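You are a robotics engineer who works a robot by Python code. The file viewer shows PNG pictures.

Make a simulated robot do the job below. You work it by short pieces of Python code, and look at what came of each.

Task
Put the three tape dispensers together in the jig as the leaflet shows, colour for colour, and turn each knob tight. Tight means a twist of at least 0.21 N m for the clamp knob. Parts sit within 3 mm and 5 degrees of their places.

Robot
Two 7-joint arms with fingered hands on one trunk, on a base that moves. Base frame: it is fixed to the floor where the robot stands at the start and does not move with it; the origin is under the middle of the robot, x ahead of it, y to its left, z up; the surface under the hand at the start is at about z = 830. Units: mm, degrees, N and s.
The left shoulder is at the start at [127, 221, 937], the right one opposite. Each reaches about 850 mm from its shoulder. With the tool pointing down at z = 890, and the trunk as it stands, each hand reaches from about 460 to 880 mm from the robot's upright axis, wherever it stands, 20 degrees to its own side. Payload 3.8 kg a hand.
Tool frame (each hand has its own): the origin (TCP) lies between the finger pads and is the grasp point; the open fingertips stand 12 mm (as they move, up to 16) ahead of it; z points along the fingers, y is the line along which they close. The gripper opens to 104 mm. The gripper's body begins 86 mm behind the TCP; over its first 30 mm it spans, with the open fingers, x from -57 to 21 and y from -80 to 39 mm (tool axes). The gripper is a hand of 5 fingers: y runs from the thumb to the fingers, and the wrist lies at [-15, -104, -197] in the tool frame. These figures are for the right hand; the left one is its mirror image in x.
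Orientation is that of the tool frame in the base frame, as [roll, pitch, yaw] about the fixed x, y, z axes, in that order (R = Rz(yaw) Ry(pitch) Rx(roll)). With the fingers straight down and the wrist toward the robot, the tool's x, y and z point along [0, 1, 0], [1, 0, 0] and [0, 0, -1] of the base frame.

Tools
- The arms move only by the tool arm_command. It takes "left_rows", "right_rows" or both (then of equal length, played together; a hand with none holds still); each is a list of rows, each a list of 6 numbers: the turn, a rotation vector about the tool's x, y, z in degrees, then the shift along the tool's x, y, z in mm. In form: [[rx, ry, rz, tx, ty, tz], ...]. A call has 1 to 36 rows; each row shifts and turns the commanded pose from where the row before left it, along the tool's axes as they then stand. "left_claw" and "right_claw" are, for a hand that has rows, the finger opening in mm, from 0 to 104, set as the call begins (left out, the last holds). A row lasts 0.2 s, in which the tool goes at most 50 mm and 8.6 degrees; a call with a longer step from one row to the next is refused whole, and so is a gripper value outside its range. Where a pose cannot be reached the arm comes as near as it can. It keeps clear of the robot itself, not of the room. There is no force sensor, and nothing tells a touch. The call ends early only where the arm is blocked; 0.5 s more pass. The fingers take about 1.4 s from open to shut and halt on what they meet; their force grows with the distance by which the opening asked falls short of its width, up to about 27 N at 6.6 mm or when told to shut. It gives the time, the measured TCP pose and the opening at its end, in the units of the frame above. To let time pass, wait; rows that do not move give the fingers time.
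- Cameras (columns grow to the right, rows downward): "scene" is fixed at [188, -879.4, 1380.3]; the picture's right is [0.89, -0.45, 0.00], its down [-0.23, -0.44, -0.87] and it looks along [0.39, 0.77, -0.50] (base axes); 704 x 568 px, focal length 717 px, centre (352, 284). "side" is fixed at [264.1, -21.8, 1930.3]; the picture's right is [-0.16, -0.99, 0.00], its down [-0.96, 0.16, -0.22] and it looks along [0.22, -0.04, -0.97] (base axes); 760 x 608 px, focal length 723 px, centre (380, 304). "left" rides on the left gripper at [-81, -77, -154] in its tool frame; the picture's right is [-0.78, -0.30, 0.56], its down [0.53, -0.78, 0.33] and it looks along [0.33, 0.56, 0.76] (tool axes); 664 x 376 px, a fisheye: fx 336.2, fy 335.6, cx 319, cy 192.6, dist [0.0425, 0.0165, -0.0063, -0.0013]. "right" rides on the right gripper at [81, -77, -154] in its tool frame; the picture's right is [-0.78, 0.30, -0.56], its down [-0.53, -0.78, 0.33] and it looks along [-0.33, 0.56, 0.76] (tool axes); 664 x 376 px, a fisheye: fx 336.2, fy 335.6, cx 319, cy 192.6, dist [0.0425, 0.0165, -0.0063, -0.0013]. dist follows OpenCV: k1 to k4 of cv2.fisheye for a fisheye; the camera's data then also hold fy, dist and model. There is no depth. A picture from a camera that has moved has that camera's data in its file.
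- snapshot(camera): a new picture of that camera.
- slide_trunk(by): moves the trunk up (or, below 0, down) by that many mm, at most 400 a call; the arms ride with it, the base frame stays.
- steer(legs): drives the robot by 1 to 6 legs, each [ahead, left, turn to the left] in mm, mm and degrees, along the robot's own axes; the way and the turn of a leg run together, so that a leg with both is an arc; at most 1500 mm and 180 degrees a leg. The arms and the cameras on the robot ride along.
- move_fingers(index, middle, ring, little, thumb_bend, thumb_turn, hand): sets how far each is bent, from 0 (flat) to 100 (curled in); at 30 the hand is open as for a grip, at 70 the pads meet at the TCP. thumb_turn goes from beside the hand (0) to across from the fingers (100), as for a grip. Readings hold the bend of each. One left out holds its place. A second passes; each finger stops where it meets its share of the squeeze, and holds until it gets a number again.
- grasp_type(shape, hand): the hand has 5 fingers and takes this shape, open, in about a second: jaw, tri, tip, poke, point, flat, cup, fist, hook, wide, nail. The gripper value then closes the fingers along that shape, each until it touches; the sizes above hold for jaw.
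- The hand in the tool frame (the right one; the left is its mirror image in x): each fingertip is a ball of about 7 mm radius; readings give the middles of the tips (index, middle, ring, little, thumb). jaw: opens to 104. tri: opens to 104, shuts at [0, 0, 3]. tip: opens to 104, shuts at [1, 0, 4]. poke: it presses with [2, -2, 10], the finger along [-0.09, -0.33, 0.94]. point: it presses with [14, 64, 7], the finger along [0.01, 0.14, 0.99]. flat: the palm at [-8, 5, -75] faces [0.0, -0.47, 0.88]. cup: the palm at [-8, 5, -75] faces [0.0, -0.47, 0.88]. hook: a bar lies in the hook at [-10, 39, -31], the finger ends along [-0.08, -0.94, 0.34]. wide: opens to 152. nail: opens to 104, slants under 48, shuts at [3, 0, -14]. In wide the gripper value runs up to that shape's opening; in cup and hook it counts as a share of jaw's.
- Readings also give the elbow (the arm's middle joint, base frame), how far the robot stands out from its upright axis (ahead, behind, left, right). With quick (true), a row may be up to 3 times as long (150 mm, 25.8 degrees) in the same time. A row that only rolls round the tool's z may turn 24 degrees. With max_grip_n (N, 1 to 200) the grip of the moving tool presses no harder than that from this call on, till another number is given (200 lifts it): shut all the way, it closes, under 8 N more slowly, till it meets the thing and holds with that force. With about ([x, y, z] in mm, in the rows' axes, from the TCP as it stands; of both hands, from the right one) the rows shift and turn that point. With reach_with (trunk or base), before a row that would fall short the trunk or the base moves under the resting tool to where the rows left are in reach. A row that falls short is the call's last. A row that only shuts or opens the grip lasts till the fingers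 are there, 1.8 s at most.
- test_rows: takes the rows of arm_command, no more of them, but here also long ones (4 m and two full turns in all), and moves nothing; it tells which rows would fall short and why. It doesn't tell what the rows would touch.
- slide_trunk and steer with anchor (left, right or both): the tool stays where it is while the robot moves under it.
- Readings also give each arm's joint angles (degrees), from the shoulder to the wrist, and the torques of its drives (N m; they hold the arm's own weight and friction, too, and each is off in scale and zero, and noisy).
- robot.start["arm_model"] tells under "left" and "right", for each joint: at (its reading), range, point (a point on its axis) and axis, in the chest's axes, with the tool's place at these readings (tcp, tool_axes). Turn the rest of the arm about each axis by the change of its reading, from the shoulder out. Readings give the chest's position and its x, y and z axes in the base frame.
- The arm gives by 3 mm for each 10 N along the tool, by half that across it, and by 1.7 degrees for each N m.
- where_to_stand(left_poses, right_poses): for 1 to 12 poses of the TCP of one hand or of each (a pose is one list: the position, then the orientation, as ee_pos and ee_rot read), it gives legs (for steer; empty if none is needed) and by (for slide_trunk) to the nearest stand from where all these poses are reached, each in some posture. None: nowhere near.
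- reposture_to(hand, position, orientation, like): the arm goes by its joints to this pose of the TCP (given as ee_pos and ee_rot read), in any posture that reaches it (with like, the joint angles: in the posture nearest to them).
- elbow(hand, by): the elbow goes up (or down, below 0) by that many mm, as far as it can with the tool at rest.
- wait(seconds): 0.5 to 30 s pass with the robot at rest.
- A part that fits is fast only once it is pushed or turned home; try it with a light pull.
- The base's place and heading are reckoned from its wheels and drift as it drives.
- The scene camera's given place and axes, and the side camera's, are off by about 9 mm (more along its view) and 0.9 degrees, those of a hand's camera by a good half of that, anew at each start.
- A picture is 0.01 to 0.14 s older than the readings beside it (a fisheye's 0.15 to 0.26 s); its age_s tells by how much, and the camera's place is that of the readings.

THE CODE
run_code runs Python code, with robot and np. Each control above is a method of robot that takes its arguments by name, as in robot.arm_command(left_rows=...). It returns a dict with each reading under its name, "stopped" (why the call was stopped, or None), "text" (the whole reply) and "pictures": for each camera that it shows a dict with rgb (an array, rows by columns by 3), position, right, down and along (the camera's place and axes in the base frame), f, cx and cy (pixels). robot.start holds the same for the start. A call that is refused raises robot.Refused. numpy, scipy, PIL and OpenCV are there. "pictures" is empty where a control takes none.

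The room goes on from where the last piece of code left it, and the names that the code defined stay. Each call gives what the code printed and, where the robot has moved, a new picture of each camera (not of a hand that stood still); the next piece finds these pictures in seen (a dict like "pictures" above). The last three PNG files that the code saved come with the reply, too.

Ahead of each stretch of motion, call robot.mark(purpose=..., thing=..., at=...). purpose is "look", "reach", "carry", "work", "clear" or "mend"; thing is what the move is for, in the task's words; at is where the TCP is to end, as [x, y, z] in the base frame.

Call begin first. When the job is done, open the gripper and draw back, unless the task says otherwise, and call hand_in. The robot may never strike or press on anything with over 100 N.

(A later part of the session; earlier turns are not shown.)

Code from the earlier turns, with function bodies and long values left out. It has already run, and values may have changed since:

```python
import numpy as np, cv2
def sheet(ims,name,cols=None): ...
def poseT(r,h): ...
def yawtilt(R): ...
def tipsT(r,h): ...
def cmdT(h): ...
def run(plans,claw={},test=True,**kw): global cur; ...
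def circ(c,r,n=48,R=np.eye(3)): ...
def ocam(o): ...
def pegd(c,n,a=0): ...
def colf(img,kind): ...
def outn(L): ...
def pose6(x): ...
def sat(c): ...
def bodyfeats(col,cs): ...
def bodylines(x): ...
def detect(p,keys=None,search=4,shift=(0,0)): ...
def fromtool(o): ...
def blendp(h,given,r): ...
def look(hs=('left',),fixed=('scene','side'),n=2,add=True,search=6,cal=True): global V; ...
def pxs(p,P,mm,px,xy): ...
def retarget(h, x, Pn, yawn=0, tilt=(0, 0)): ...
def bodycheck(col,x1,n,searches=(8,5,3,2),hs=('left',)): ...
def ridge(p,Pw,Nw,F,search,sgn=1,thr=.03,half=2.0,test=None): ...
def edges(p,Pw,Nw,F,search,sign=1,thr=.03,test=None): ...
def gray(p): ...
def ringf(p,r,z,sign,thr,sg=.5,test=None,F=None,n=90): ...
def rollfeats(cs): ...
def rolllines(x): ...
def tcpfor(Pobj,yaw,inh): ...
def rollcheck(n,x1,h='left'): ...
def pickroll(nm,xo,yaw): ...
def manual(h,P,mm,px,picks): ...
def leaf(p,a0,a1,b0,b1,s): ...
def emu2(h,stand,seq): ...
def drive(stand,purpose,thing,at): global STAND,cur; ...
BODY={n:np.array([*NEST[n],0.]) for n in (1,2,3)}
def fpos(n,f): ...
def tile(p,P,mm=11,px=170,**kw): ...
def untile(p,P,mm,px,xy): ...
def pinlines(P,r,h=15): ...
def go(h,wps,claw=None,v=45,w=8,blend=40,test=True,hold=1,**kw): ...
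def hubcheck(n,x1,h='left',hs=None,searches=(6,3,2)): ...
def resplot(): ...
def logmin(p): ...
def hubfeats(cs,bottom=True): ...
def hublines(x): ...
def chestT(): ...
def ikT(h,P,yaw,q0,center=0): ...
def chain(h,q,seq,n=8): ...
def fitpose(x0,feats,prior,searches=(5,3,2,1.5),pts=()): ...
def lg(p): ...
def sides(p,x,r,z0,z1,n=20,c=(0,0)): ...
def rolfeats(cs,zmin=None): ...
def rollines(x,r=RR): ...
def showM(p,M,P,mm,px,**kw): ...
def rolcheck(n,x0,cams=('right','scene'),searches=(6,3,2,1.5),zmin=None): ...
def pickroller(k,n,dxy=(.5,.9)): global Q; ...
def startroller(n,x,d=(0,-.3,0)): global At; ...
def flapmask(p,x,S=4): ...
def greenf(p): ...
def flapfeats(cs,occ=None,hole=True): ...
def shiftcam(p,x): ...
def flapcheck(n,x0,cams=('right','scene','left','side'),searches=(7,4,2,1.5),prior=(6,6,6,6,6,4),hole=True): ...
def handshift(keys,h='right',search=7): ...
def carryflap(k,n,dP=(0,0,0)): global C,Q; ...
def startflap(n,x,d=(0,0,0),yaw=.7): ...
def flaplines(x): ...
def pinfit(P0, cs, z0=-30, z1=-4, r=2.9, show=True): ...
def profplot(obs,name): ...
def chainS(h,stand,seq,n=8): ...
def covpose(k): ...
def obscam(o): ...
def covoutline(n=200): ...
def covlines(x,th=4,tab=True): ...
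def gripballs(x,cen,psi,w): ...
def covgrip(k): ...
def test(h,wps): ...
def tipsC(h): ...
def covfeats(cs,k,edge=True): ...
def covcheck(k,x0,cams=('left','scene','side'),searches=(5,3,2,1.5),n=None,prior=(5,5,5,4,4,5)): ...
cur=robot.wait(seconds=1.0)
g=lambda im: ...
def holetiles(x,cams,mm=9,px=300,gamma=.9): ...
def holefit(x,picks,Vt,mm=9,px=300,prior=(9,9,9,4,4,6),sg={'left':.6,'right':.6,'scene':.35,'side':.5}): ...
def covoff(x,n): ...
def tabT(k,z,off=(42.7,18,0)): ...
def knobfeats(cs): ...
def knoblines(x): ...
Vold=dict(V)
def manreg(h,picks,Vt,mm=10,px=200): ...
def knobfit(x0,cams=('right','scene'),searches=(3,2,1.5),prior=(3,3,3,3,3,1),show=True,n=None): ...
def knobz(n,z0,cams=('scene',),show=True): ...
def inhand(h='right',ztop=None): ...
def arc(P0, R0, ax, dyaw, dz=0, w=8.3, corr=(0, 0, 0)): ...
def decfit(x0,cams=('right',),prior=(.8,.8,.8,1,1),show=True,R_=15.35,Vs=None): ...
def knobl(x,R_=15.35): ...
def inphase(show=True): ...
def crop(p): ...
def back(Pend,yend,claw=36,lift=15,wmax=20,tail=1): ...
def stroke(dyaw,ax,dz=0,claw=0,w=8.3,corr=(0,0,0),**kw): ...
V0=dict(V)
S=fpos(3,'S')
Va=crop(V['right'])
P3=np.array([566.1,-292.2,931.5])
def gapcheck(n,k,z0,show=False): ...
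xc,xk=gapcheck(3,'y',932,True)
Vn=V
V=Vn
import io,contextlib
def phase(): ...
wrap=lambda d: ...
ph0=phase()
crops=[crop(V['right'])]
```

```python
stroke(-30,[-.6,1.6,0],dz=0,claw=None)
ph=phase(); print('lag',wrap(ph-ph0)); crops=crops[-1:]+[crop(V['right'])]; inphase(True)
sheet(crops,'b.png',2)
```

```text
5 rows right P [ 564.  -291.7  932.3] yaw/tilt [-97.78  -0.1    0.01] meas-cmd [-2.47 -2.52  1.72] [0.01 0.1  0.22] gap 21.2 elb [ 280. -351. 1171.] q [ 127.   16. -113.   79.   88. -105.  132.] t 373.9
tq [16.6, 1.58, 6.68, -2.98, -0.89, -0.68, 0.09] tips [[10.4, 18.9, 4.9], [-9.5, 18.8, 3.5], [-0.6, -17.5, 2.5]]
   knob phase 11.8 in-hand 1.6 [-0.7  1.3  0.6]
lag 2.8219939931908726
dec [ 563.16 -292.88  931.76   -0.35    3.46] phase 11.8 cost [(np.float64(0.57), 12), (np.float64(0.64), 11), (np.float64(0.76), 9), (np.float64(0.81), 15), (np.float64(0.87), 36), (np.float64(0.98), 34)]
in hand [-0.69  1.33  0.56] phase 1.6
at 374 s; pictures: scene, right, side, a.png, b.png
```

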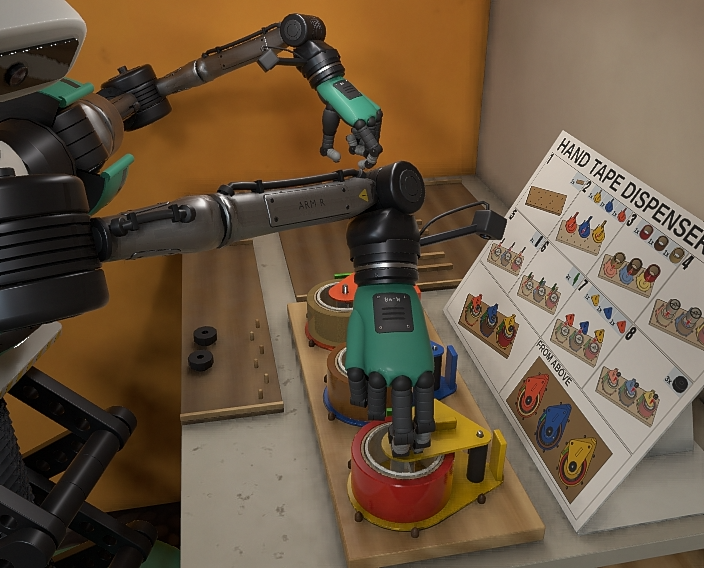

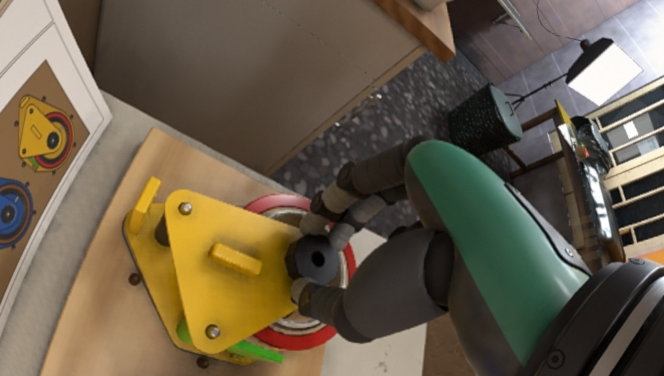

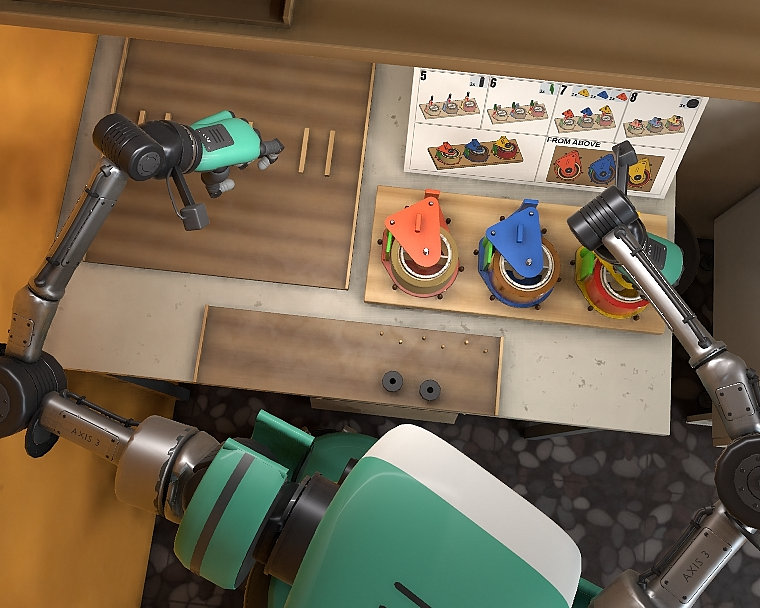

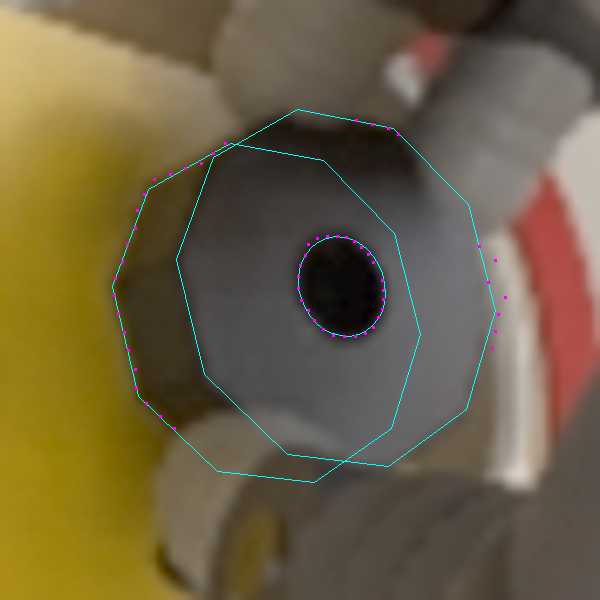

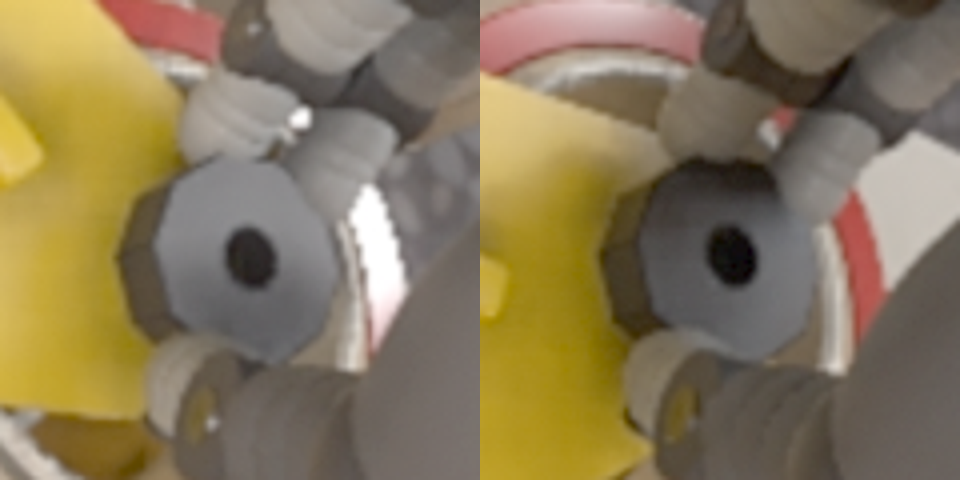

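```python
P3=np.array([566.0,-292.2,929.2])
back(P3,112)
look(('right',),add=False)
xc,xk=gapcheck(3,'y',931); xd=decfit(xk,('scene',),prior=(.3,.1,2,.1,.1),show=True); inphase(False)
```

```text
18 rows right P [ 562.6 -295.6  932.3] yaw/tilt [112.12   0.09   0.04] meas-cmd [-3.37 -3.38  3.12] [ 0.04 -0.09  0.12] gap 34.7 elb [ 290. -376. 1091.] q [ 109.   20.  -88.   44.  127. -106. -102.] t 378.6
fit [ 563.91 -290.14  915.     -0.      0.01   -3.28] sd [0.22 0.5  0.05 0.05 0.05 0.49] n [55, 17] med 0.56
fit [ 564.31 -290.14  930.16    0.01   -0.     -0.  ] sd [0.17 0.05 0.15 0.1  0.1  1.  ] n [28, 49] med 0.34
dec [ 564.3  -290.14  930.38    0.01    0.  ] phase 10.5 cost [(np.float64(0.41), 10), (np.float64(0.45), 13), (np.float64(0.46), 11), (np.float64(0.64), 17), (np.float64(0.75), 2), (np.float64(0.77), 29)]
dec [ 563.09 -292.15  929.39    0.33   -0.07] phase 12.4 cost [(np.float64(0.46), 12), (np.float64(0.47), 12), (np.float64(0.49), 12), (np.float64(0.52), 13), (np.float64(0.6), 13), (np.float64(1.13), 24)]
in hand [-1.71  3.    2.93] phase 8.3
at 379 s; pictures: scene, right, side, a.png
```

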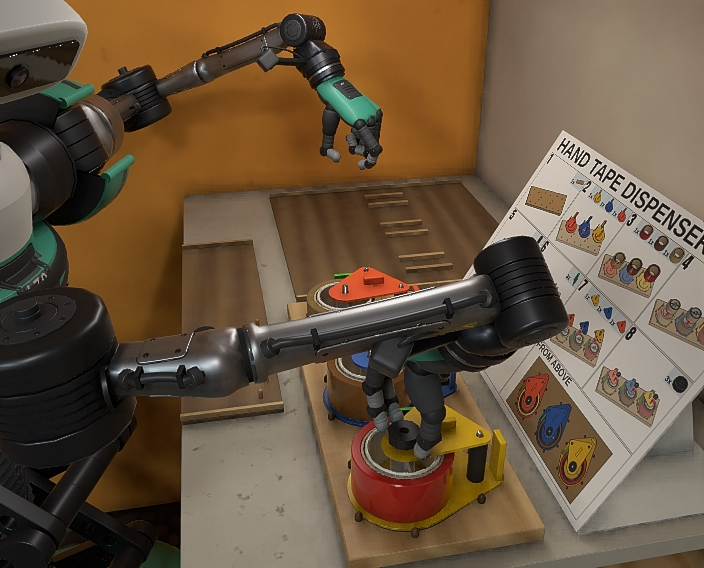

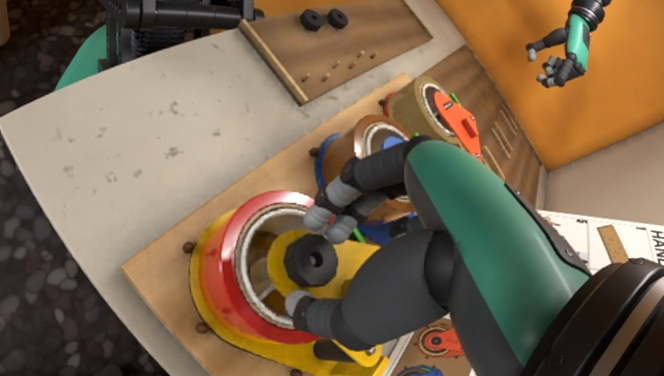

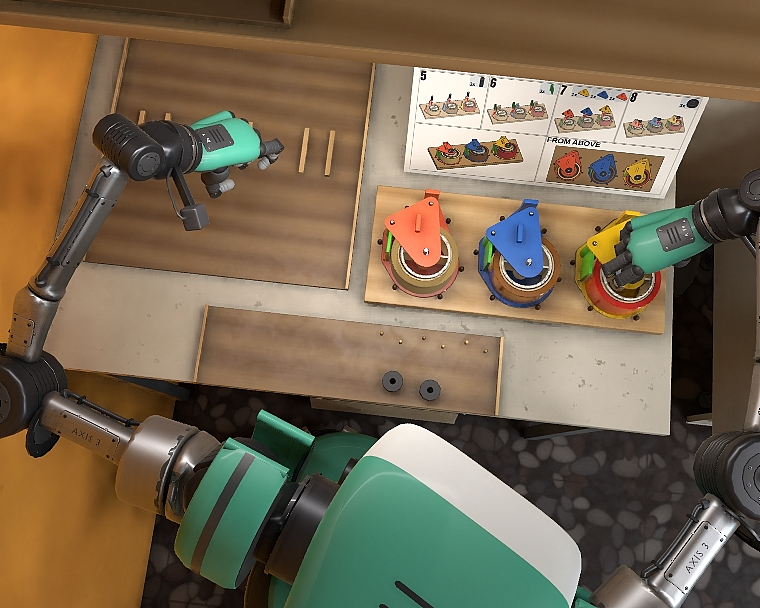

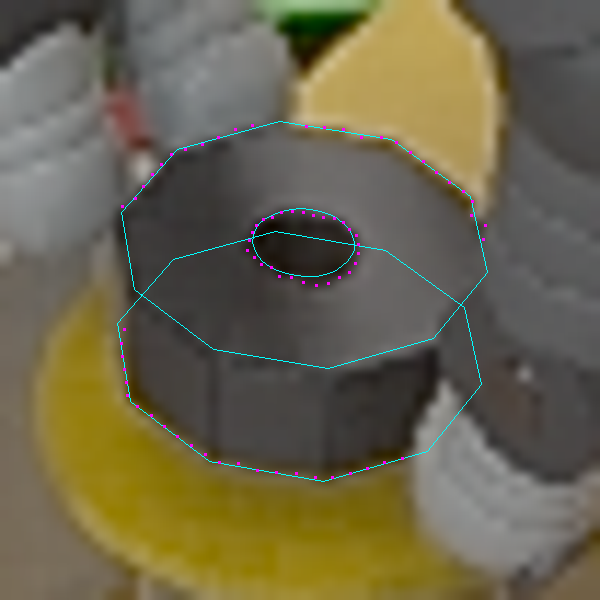

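```python
tp=tipsT(cur,'right'); print(tp, cur['right_joint torques'])
L=[circ(t,7) for t in tp[[0,1,4]]]+covlines(np.r_[xc[:2]-[0,1],915,0,0,-1],0)
sheet([tile(V[c],S+[8,0,0],48,750,lines=L,gamma=.6) for c in ('right','scene','side')]+[tile(V['scene'],S+[8,0,0],48,750,gamma=.6)],'a.png',2)
```

```text
[[ 544.76 -276.83  926.9 ]
 [ 561.95 -269.73  928.63]
 [ 588.11 -292.13  987.66]
 [ 599.76 -288.69  995.28]
 [ 572.53 -319.4   929.12]] [17.45, 0.63, 5.88, -0.29, 0.69, -0.18, 0.05]
at 379 s; pictures: a.png
```

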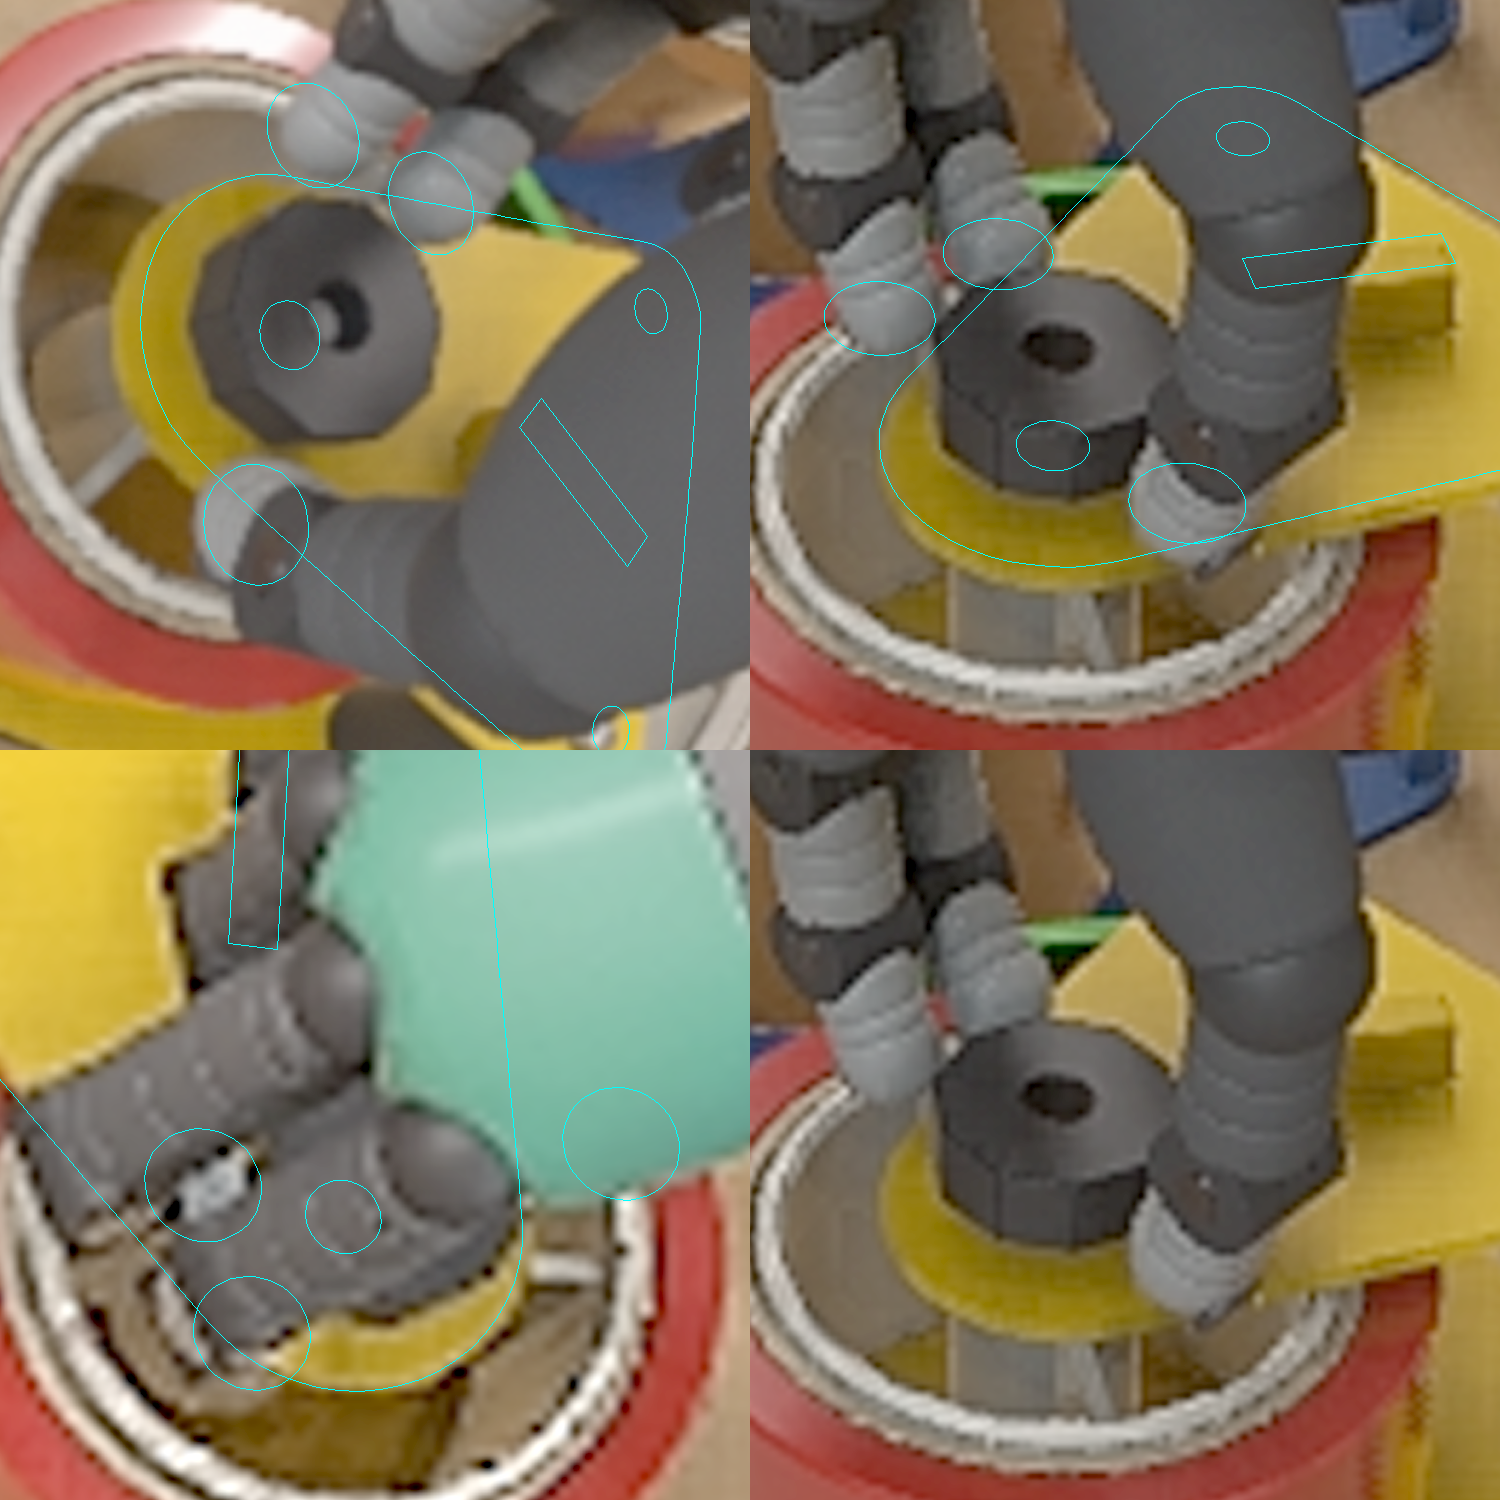

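```python
Pc,Rc=cmdT('right'); Pn=Pc+[.8,1.8,-3.2]
run({'right':[(Pc+(Pn-Pc)*.6,Rc),(Pn,Rc)]})
ph0=8.3; crops=[]
def parts(n,ph0,step=-60,ax=(-.4,1.6,0),first=True,grip=18,lim=7,dz=-.2):
    crops=[]
    for i in range(n):
        stroke(step,ax,dz=dz,claw=0 if (i==0 and first) else None,max_grip_n=grip)
        ph=phase(); crops.append(crop(V['right'])); lag=wrap(ph-ph0); print('lag',round(lag,1))
        if lag>lim: break
    sheet(crops,'b.png',min(3,len(crops))); return lag
parts(3,ph0)
```

```text
2 rows right P [ 564.4 -292.4  927.9] yaw/tilt [112.12   0.09   0.04] meas-cmd [-2.36 -1.98  1.92] [ 0.04 -0.09  0.12] gap 34.7 elb [ 290. -371. 1090.] q [ 108.   20.  -88.   45.  127. -106. -102.] t 379.3
9 rows right P [ 563.1 -292.5  928.9] yaw/tilt [52.12 -0.16  0.12] meas-cmd [-2.14 -2.75  3.12] [0.12 0.16 0.12] gap 21.8 elb [ 196. -462. 1105.] q [115.  46. -96.  85. 120. -62. -39.] t 381.8
tq [15.5, -1.03, 8.84, -1.58, 0.31, 0.46, 0.01] tips [[8.8, 17.7, 4.1], [-10.2, 17.7, 4.5], [0.6, -19.8, 2.9]]
   knob phase 30.4 in-hand 14.3 [-0.   1.5 -1.6]
lag 6.0
8 rows right P [ 563.5 -290.5  927.6] yaw/tilt [-8.08  0.01  0.1 ] meas-cmd [-1.55 -2.31  2.02] [ 0.1  -0.01 -0.08] gap 21.4 elb [ 173. -456. 1155.] q [ 131.   46. -112.  107.   78.  -57.   54.] t 383.9
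tq [14.43, -1.54, 9.07, -2.56, -0.67, 0.48, 0.08] tips [[10.2, 17.1, 4.0], [-7.9, 18.8, 3.7], [0.6, -19.8, 2.9]]
   knob phase 8.5 in-hand 16.6 [-2.5  1.7 -0.3]
lag 8.3
at 384 s; pictures: scene, right, side, b.png
```

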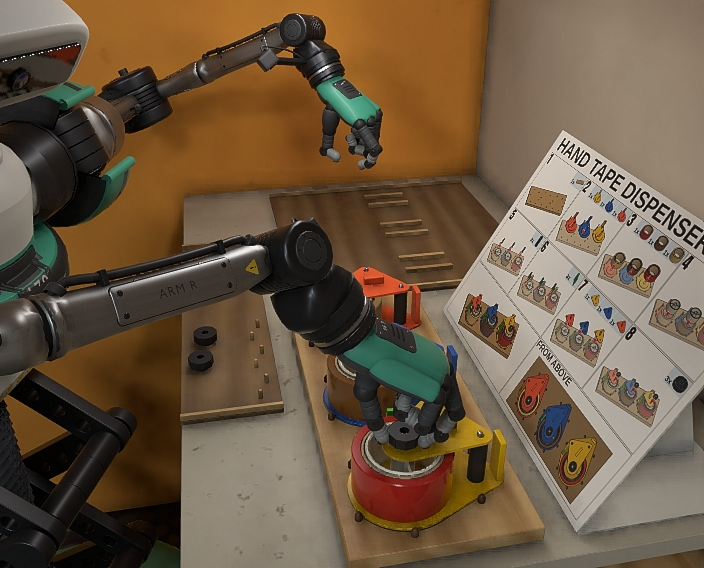

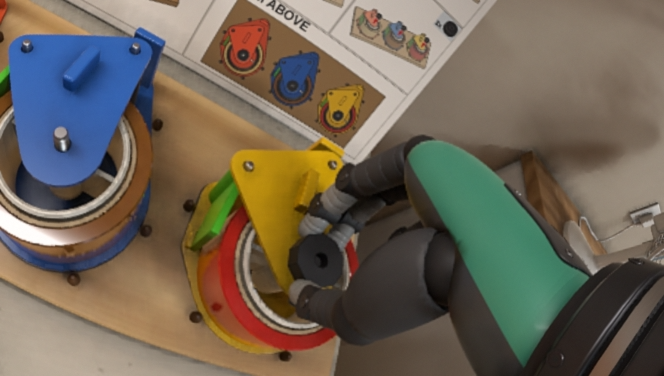

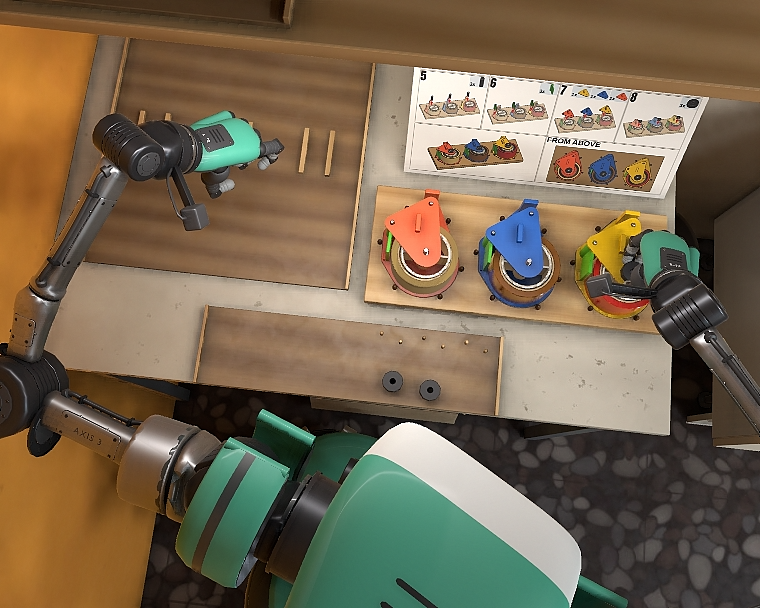

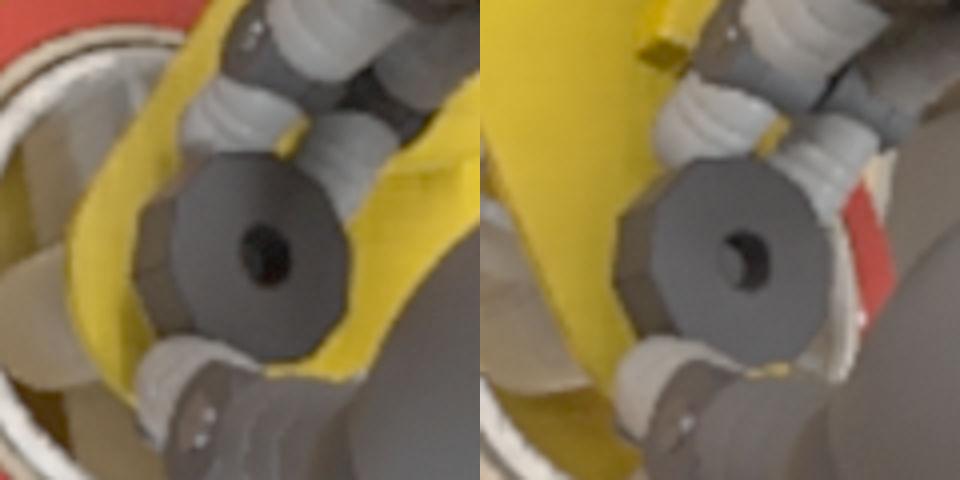

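```python
xd=decfit(np.r_[xk[:5],0],('scene',),prior=(.5,.2,2,.1,.1),show=False)
parts(1,ph0,step=-22,first=False,dz=0)
xd=decfit(np.r_[xk[:5],0],('scene',),prior=(.5,.2,2,.1,.1),show=True)
```

```text
dec [ 564.5  -290.14  930.33    0.01   -0.  ] phase 5.9 cost [(np.float64(0.57), 6), (np.float64(0.58), 8), (np.float64(0.59), 7), (np.float64(0.66), 10), (np.float64(0.75), 14), (np.float64(0.84), 1)]
4 rows right P [ 563.3 -290.5  927.6] yaw/tilt [-29.88   0.22  -0.01] meas-cmd [-2.09 -2.89  2.02] [-0.01 -0.22  0.12] gap 22.0 elb [ 197. -435. 1168.] q [ 132.   40. -114.  107.   72.  -70.   80.] t 385.2
tq [14.76, -1.56, 8.08, -2.6, -0.6, -0.21, 0.03] tips [[9.0, 17.2, 3.6], [-9.1, 17.6, 4.6], [0.6, -19.8, 2.9]]
   knob phase 21.1 in-hand 15.0 [-2.2  2.  -2.1]
lag 6.7
dec [ 563.93 -290.12  930.24    0.     -0.  ] phase 19.2 cost [(np.float64(0.89), 19), (np.float64(0.9), 19), (np.float64(0.9), 20), (np.float64(0.91), 19), (np.float64(0.97), 20), (np.float64(1.06), 32)]
at 385 s; pictures: scene, right, side, b.png, a.png
```

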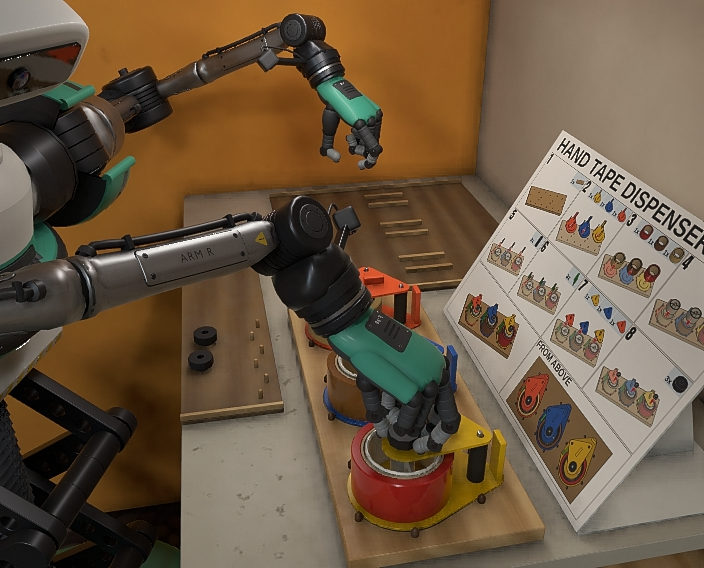

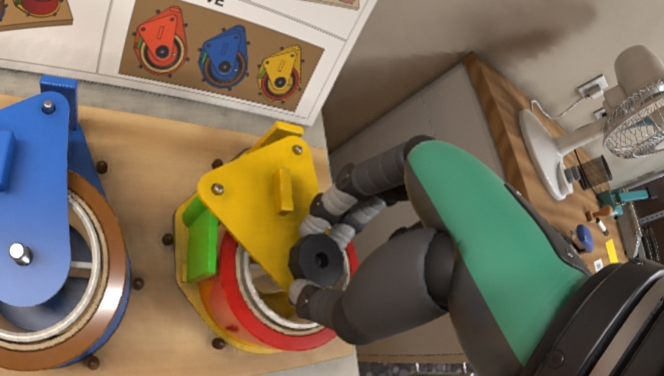

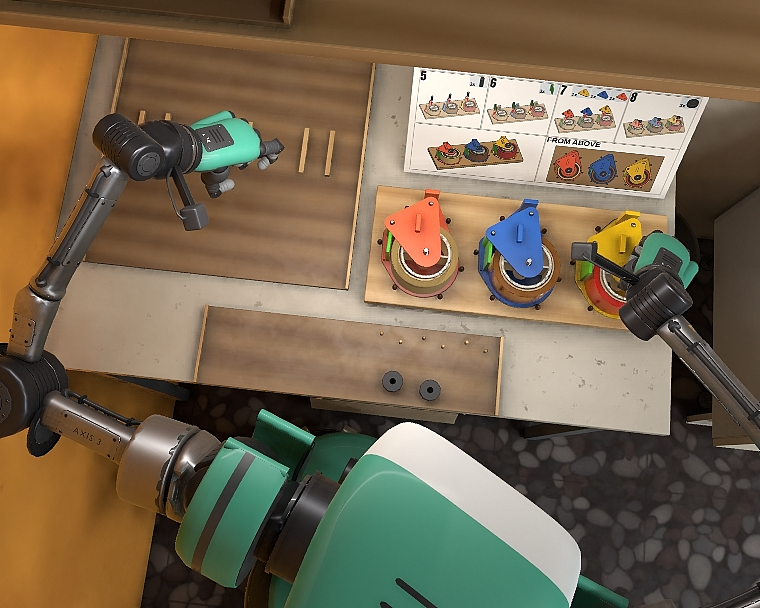

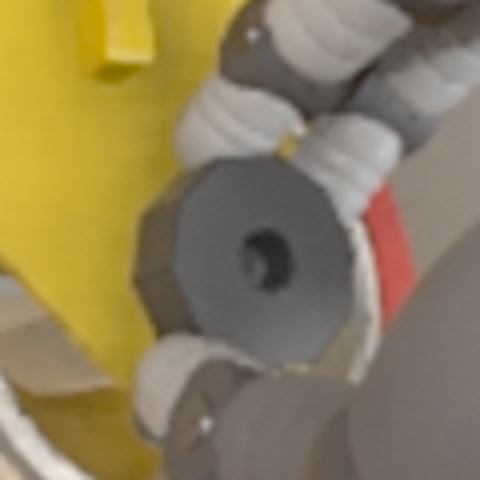

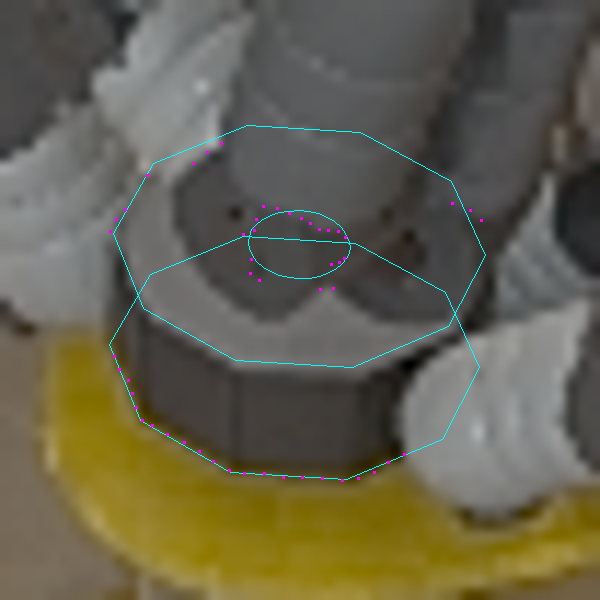

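```python
parts(1,15.0,step=-48,first=False,ax=(-1,1.6,0),dz=0)
c1=crop(V['right'])
if wrap(phase()-15.0)<7: parts(1,15.0,step=-24,first=False,ax=(-1,1.6,0),dz=0)
sheet([c1,crop(V['right'])],'b.png',2)
```

```text
7 rows right P [ 562.9 -290.9  926.6] yaw/tilt [-77.98   0.04  -0.2 ] meas-cmd [-4.02 -3.42  1.02] [-0.2  -0.04  0.02] gap 21.4 elb [ 263. -373. 1180.] q [ 130.   22. -114.   90.   82.  -96.  120.] t 387.1
tq [15.29, 0.21, 6.95, -3.06, -0.55, -0.53, -0.02] tips [[10.2, 17.0, 4.4], [-8.2, 19.1, 4.9], [0.0, -19.7, 3.5]]
   knob phase 34.9 in-hand 4.9 [-1.1  1.5 -2.5]
lag 25.9
   knob phase 6.9 in-hand 12.8 [-1.1  1.4 -2.5]
4 rows right P [ 565.8 -290.7  927.9] yaw/tilt [-101.88   -0.     -0.  ] meas-cmd [-1.73 -2.81  2.32] [-0.    0.    0.12] gap 21.1 elb [ 288. -344. 1167.] q [ 126.   15. -113.   76.   90. -107.  134.] t 388.4
tq [16.33, 0.61, 6.32, -2.39, -0.24, -0.86, -0.01] tips [[9.0, 16.2, 3.7], [-8.8, 19.2, 4.3], [-1.0, -18.6, 3.4]]
   knob phase 27.0 in-hand 20.8 [-2.7  2.  -1.3]
lag 5.8
at 388 s; pictures: scene, right, side, b.png
```

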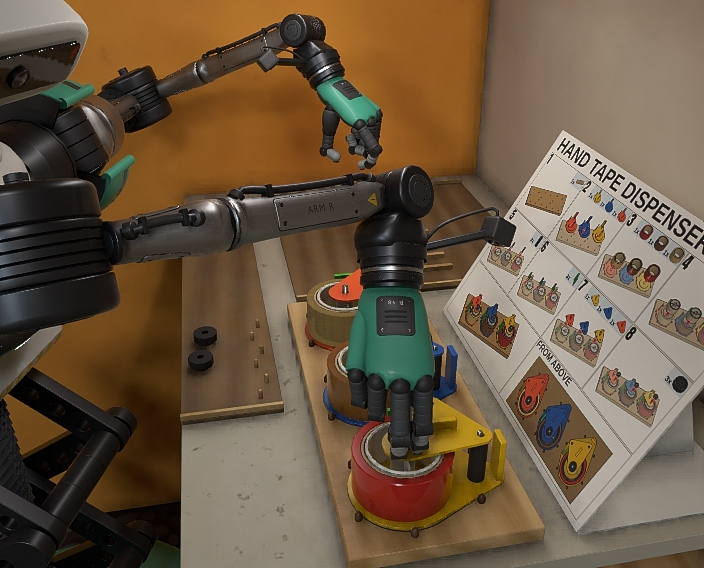

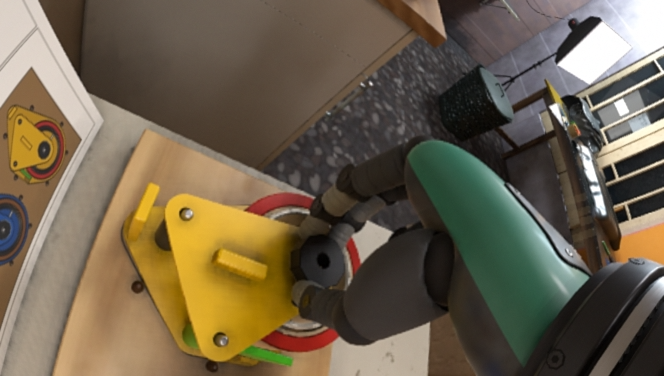

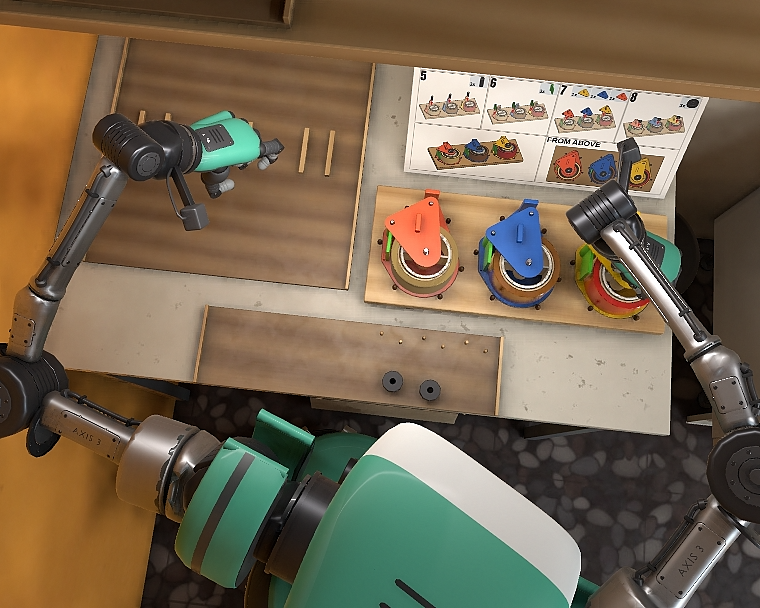

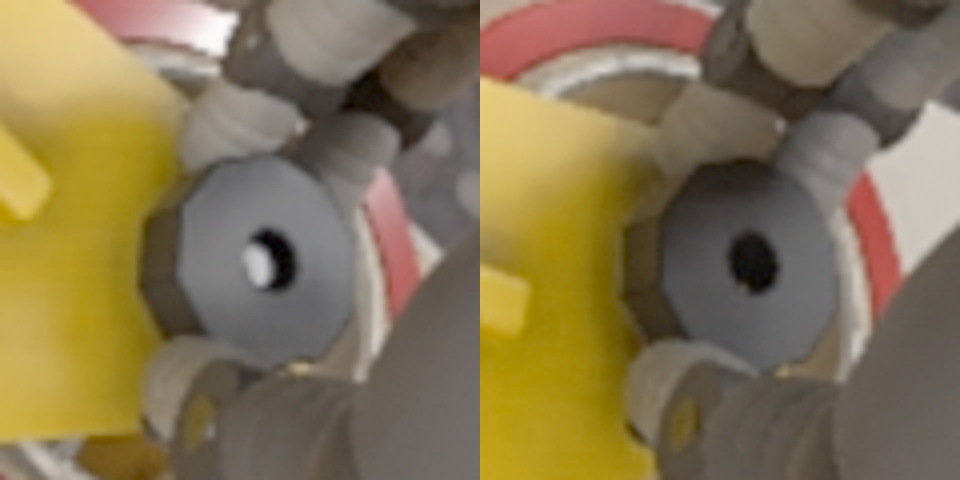

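```python
P3=np.array([566.8,-290.4,925.6])
back(P3,112)
look(('right',),add=False)
xc,xk=gapcheck(3,'y',930); xd=decfit(xk,('scene',),prior=(.3,.1,2,.1,.1),show=True); inphase(False); print(cur['right_joint torques'])
sheet([tile(V[c],S+[8,0,0],48,750,gamma=.6) for c in ('right','scene')],'b.png',2)
```

```text
18 rows right P [ 564.3 -292.   927.9] yaw/tilt [111.82   0.02  -0.32] meas-cmd [-2.47 -1.59  2.32] [-0.32 -0.02 -0.18] gap 35.1 elb [ 289. -377. 1092.] q [ 109.   21.  -89.   45.  128. -105. -102.] t 393.0
fit [ 565.01 -289.91  915.     -0.      0.01   -2.98] sd [0.22 0.49 0.05 0.05 0.05 0.51] n [56, 18] med 0.49
fit [ 564.66 -289.91  929.99    0.01   -0.     -0.  ] sd [0.16 0.05 0.14 0.1  0.1  1.  ] n [28, 49] med 0.36
dec [ 564.69 -289.91  930.23    0.01   -0.01] phase 26.2 cost [(np.float64(0.45), 26), (np.float64(0.49), 24), (np.float64(0.51), 26), (np.float64(0.59), 30), (np.float64(0.66), 17), (np.float64(0.83), 5)]
dec [ 563.63 -292.51  930.22   -1.12    5.67] phase 24.7 cost [(np.float64(0.54), 25), (np.float64(0.62), 24), (np.float64(0.67), 27), (np.float64(0.87), 30), (np.float64(0.93), 21), (np.float64(1.08), 3)]
in hand [ 0.85 -0.23 -2.3 ] phase 20.9
[17.6, -0.39, 5.82, 0.2, 0.64, -0.14, 0.06]
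at 393 s; pictures: scene, right, side, a.png, b.png
```

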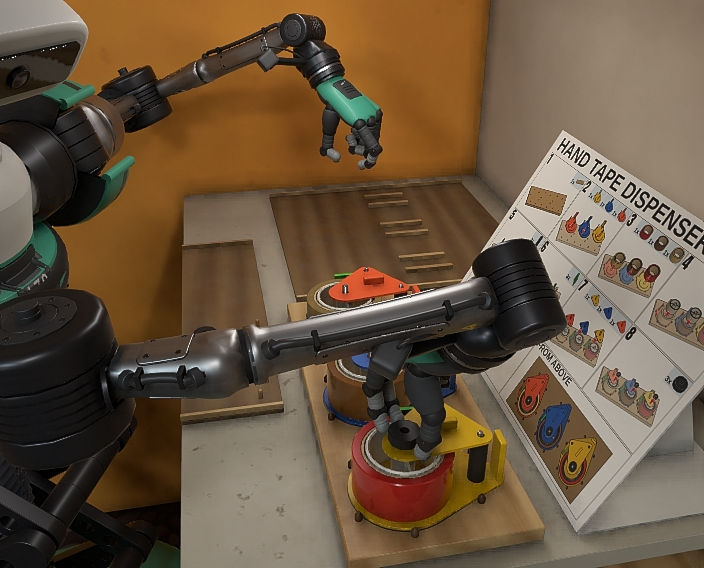

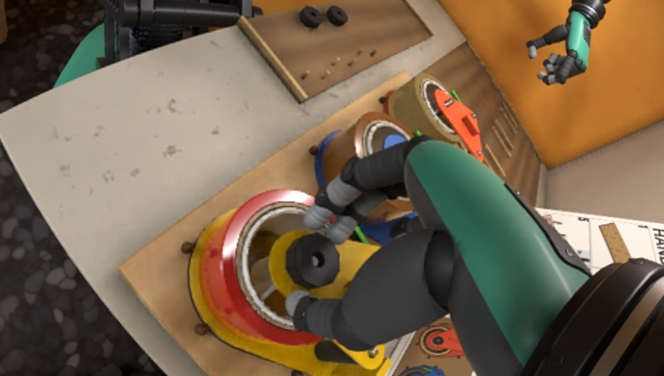

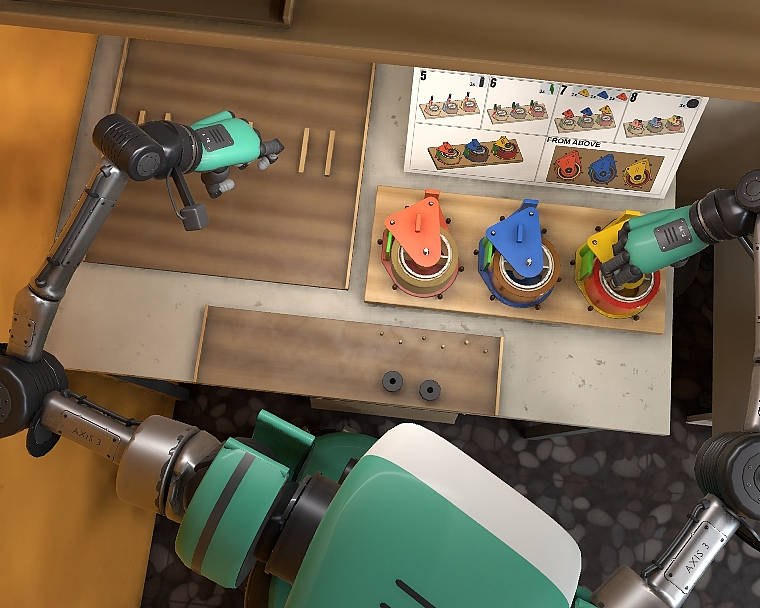

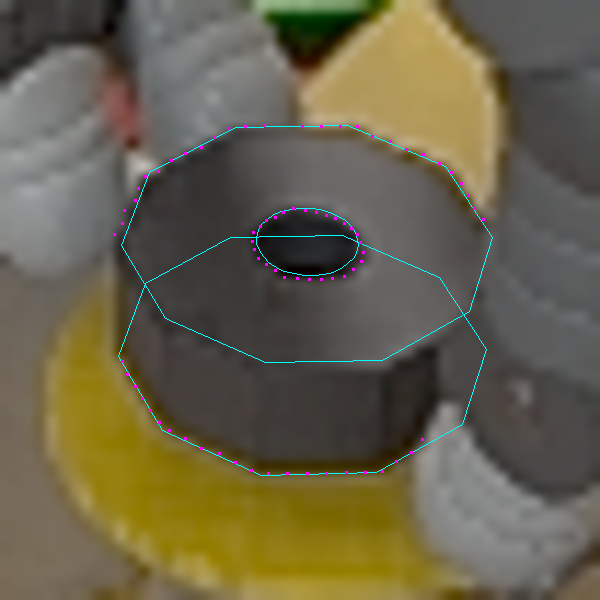

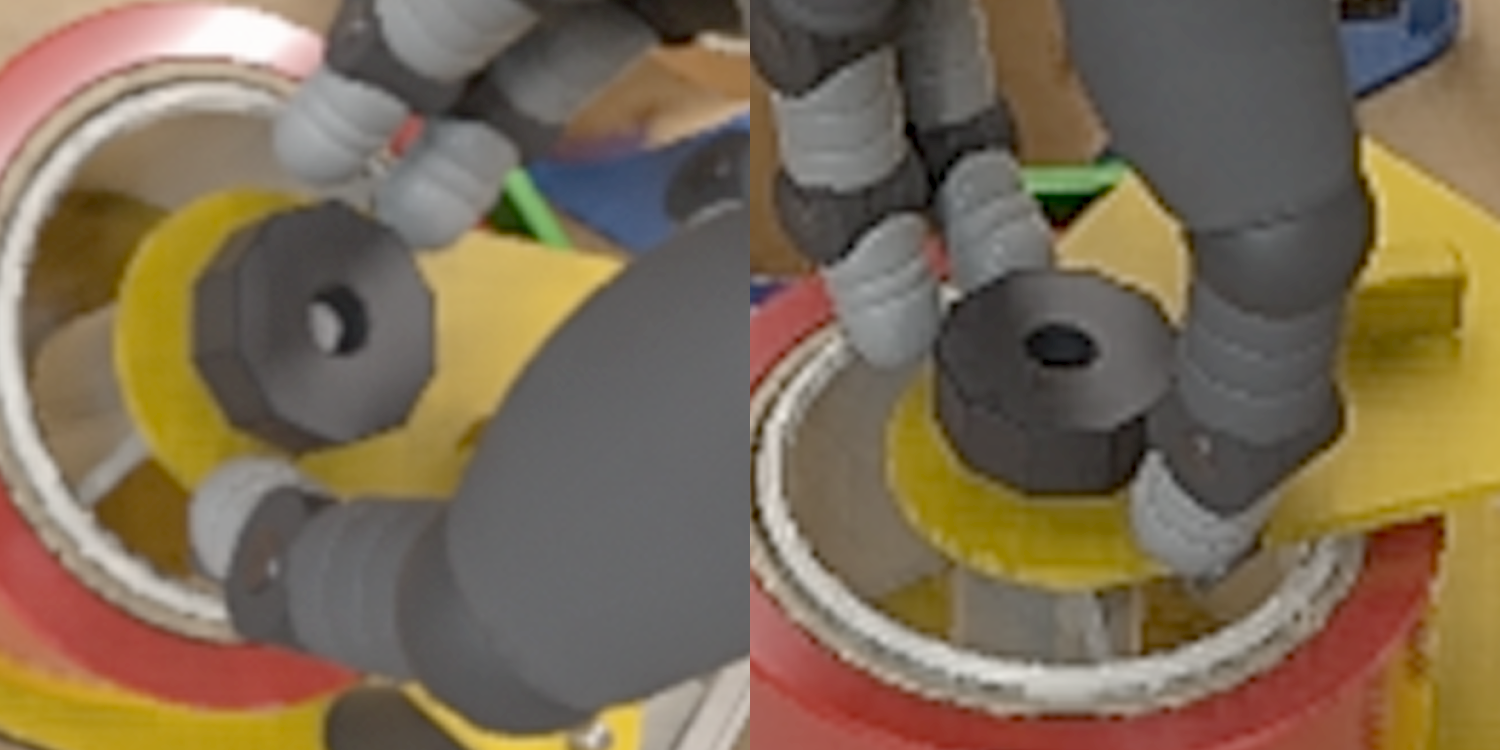

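```python
Vseat=dict(V); crops=[crop(V['right'])]
for i in range(2):
    stroke(-24,(-.3,1.2,0),claw=0 if i==0 else None,max_grip_n=18,w=7)
    ph=phase(); crops.append(crop(V['right']))
    xd=decfit(np.r_[xk[:5],0],('scene',),prior=(.5,.2,1,.1,.1),show=False)
sheet(crops,'b.png',3)
```

```text
6 rows right P [ 564.2 -291.8  928.2] yaw/tilt [88.52 -0.3  -0.09] meas-cmd [-2.11 -1.46  2.62] [-0.09  0.3   0.52] gap 21.7 elb [ 251. -418. 1089.] q [109.  32. -89.  62. 129. -88. -78.] t 395.3
tq [16.85, 1.39, 7.88, -1.22, 0.45, -0.04, 0.09] tips [[9.1, 17.7, 3.6], [-8.7, 17.5, 3.1], [-4.2, -18.7, 2.1]]
   knob phase 13.9 in-hand 33.4 [-0.7  0.7 -3.2]
dec [ 564.83 -289.89  930.5     0.01   -0.01] phase 14.5 cost [(np.float64(0.5), 14), (np.float64(0.54), 15), (np.float64(0.57), 16), (np.float64(0.62), 14), (np.float64(0.69), 21), (np.float64(0.79), 3)]
5 rows right P [ 563.8 -292.   928.2] yaw/tilt [64.22 -0.18 -0.14] meas-cmd [-2.01 -1.91  2.62] [-0.14  0.18  0.22] gap 21.8 elb [ 212. -450. 1096.] q [112.  42. -93.  78. 124. -70. -53.] t 396.8
tq [16.28, 1.11, 8.59, -1.32, 0.43, 0.32, 0.14] tips [[9.5, 18.9, 4.1], [-8.7, 17.5, 3.1], [-2.0, -18.9, 1.6]]
   knob phase 24.9 in-hand 32.6 [-0.5  0.9 -3.1]
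dec [ 564.72 -289.93  930.3     0.     -0.01] phase 27.3 cost [(np.float64(0.83), 27), (np.float64(0.89), 25), (np.float64(0.91), 28), (np.float64(1.03), 32), (np.float64(1.19), 16), (np.float64(1.25), 6)]
at 397 s; pictures: scene, right, side, b.png
```

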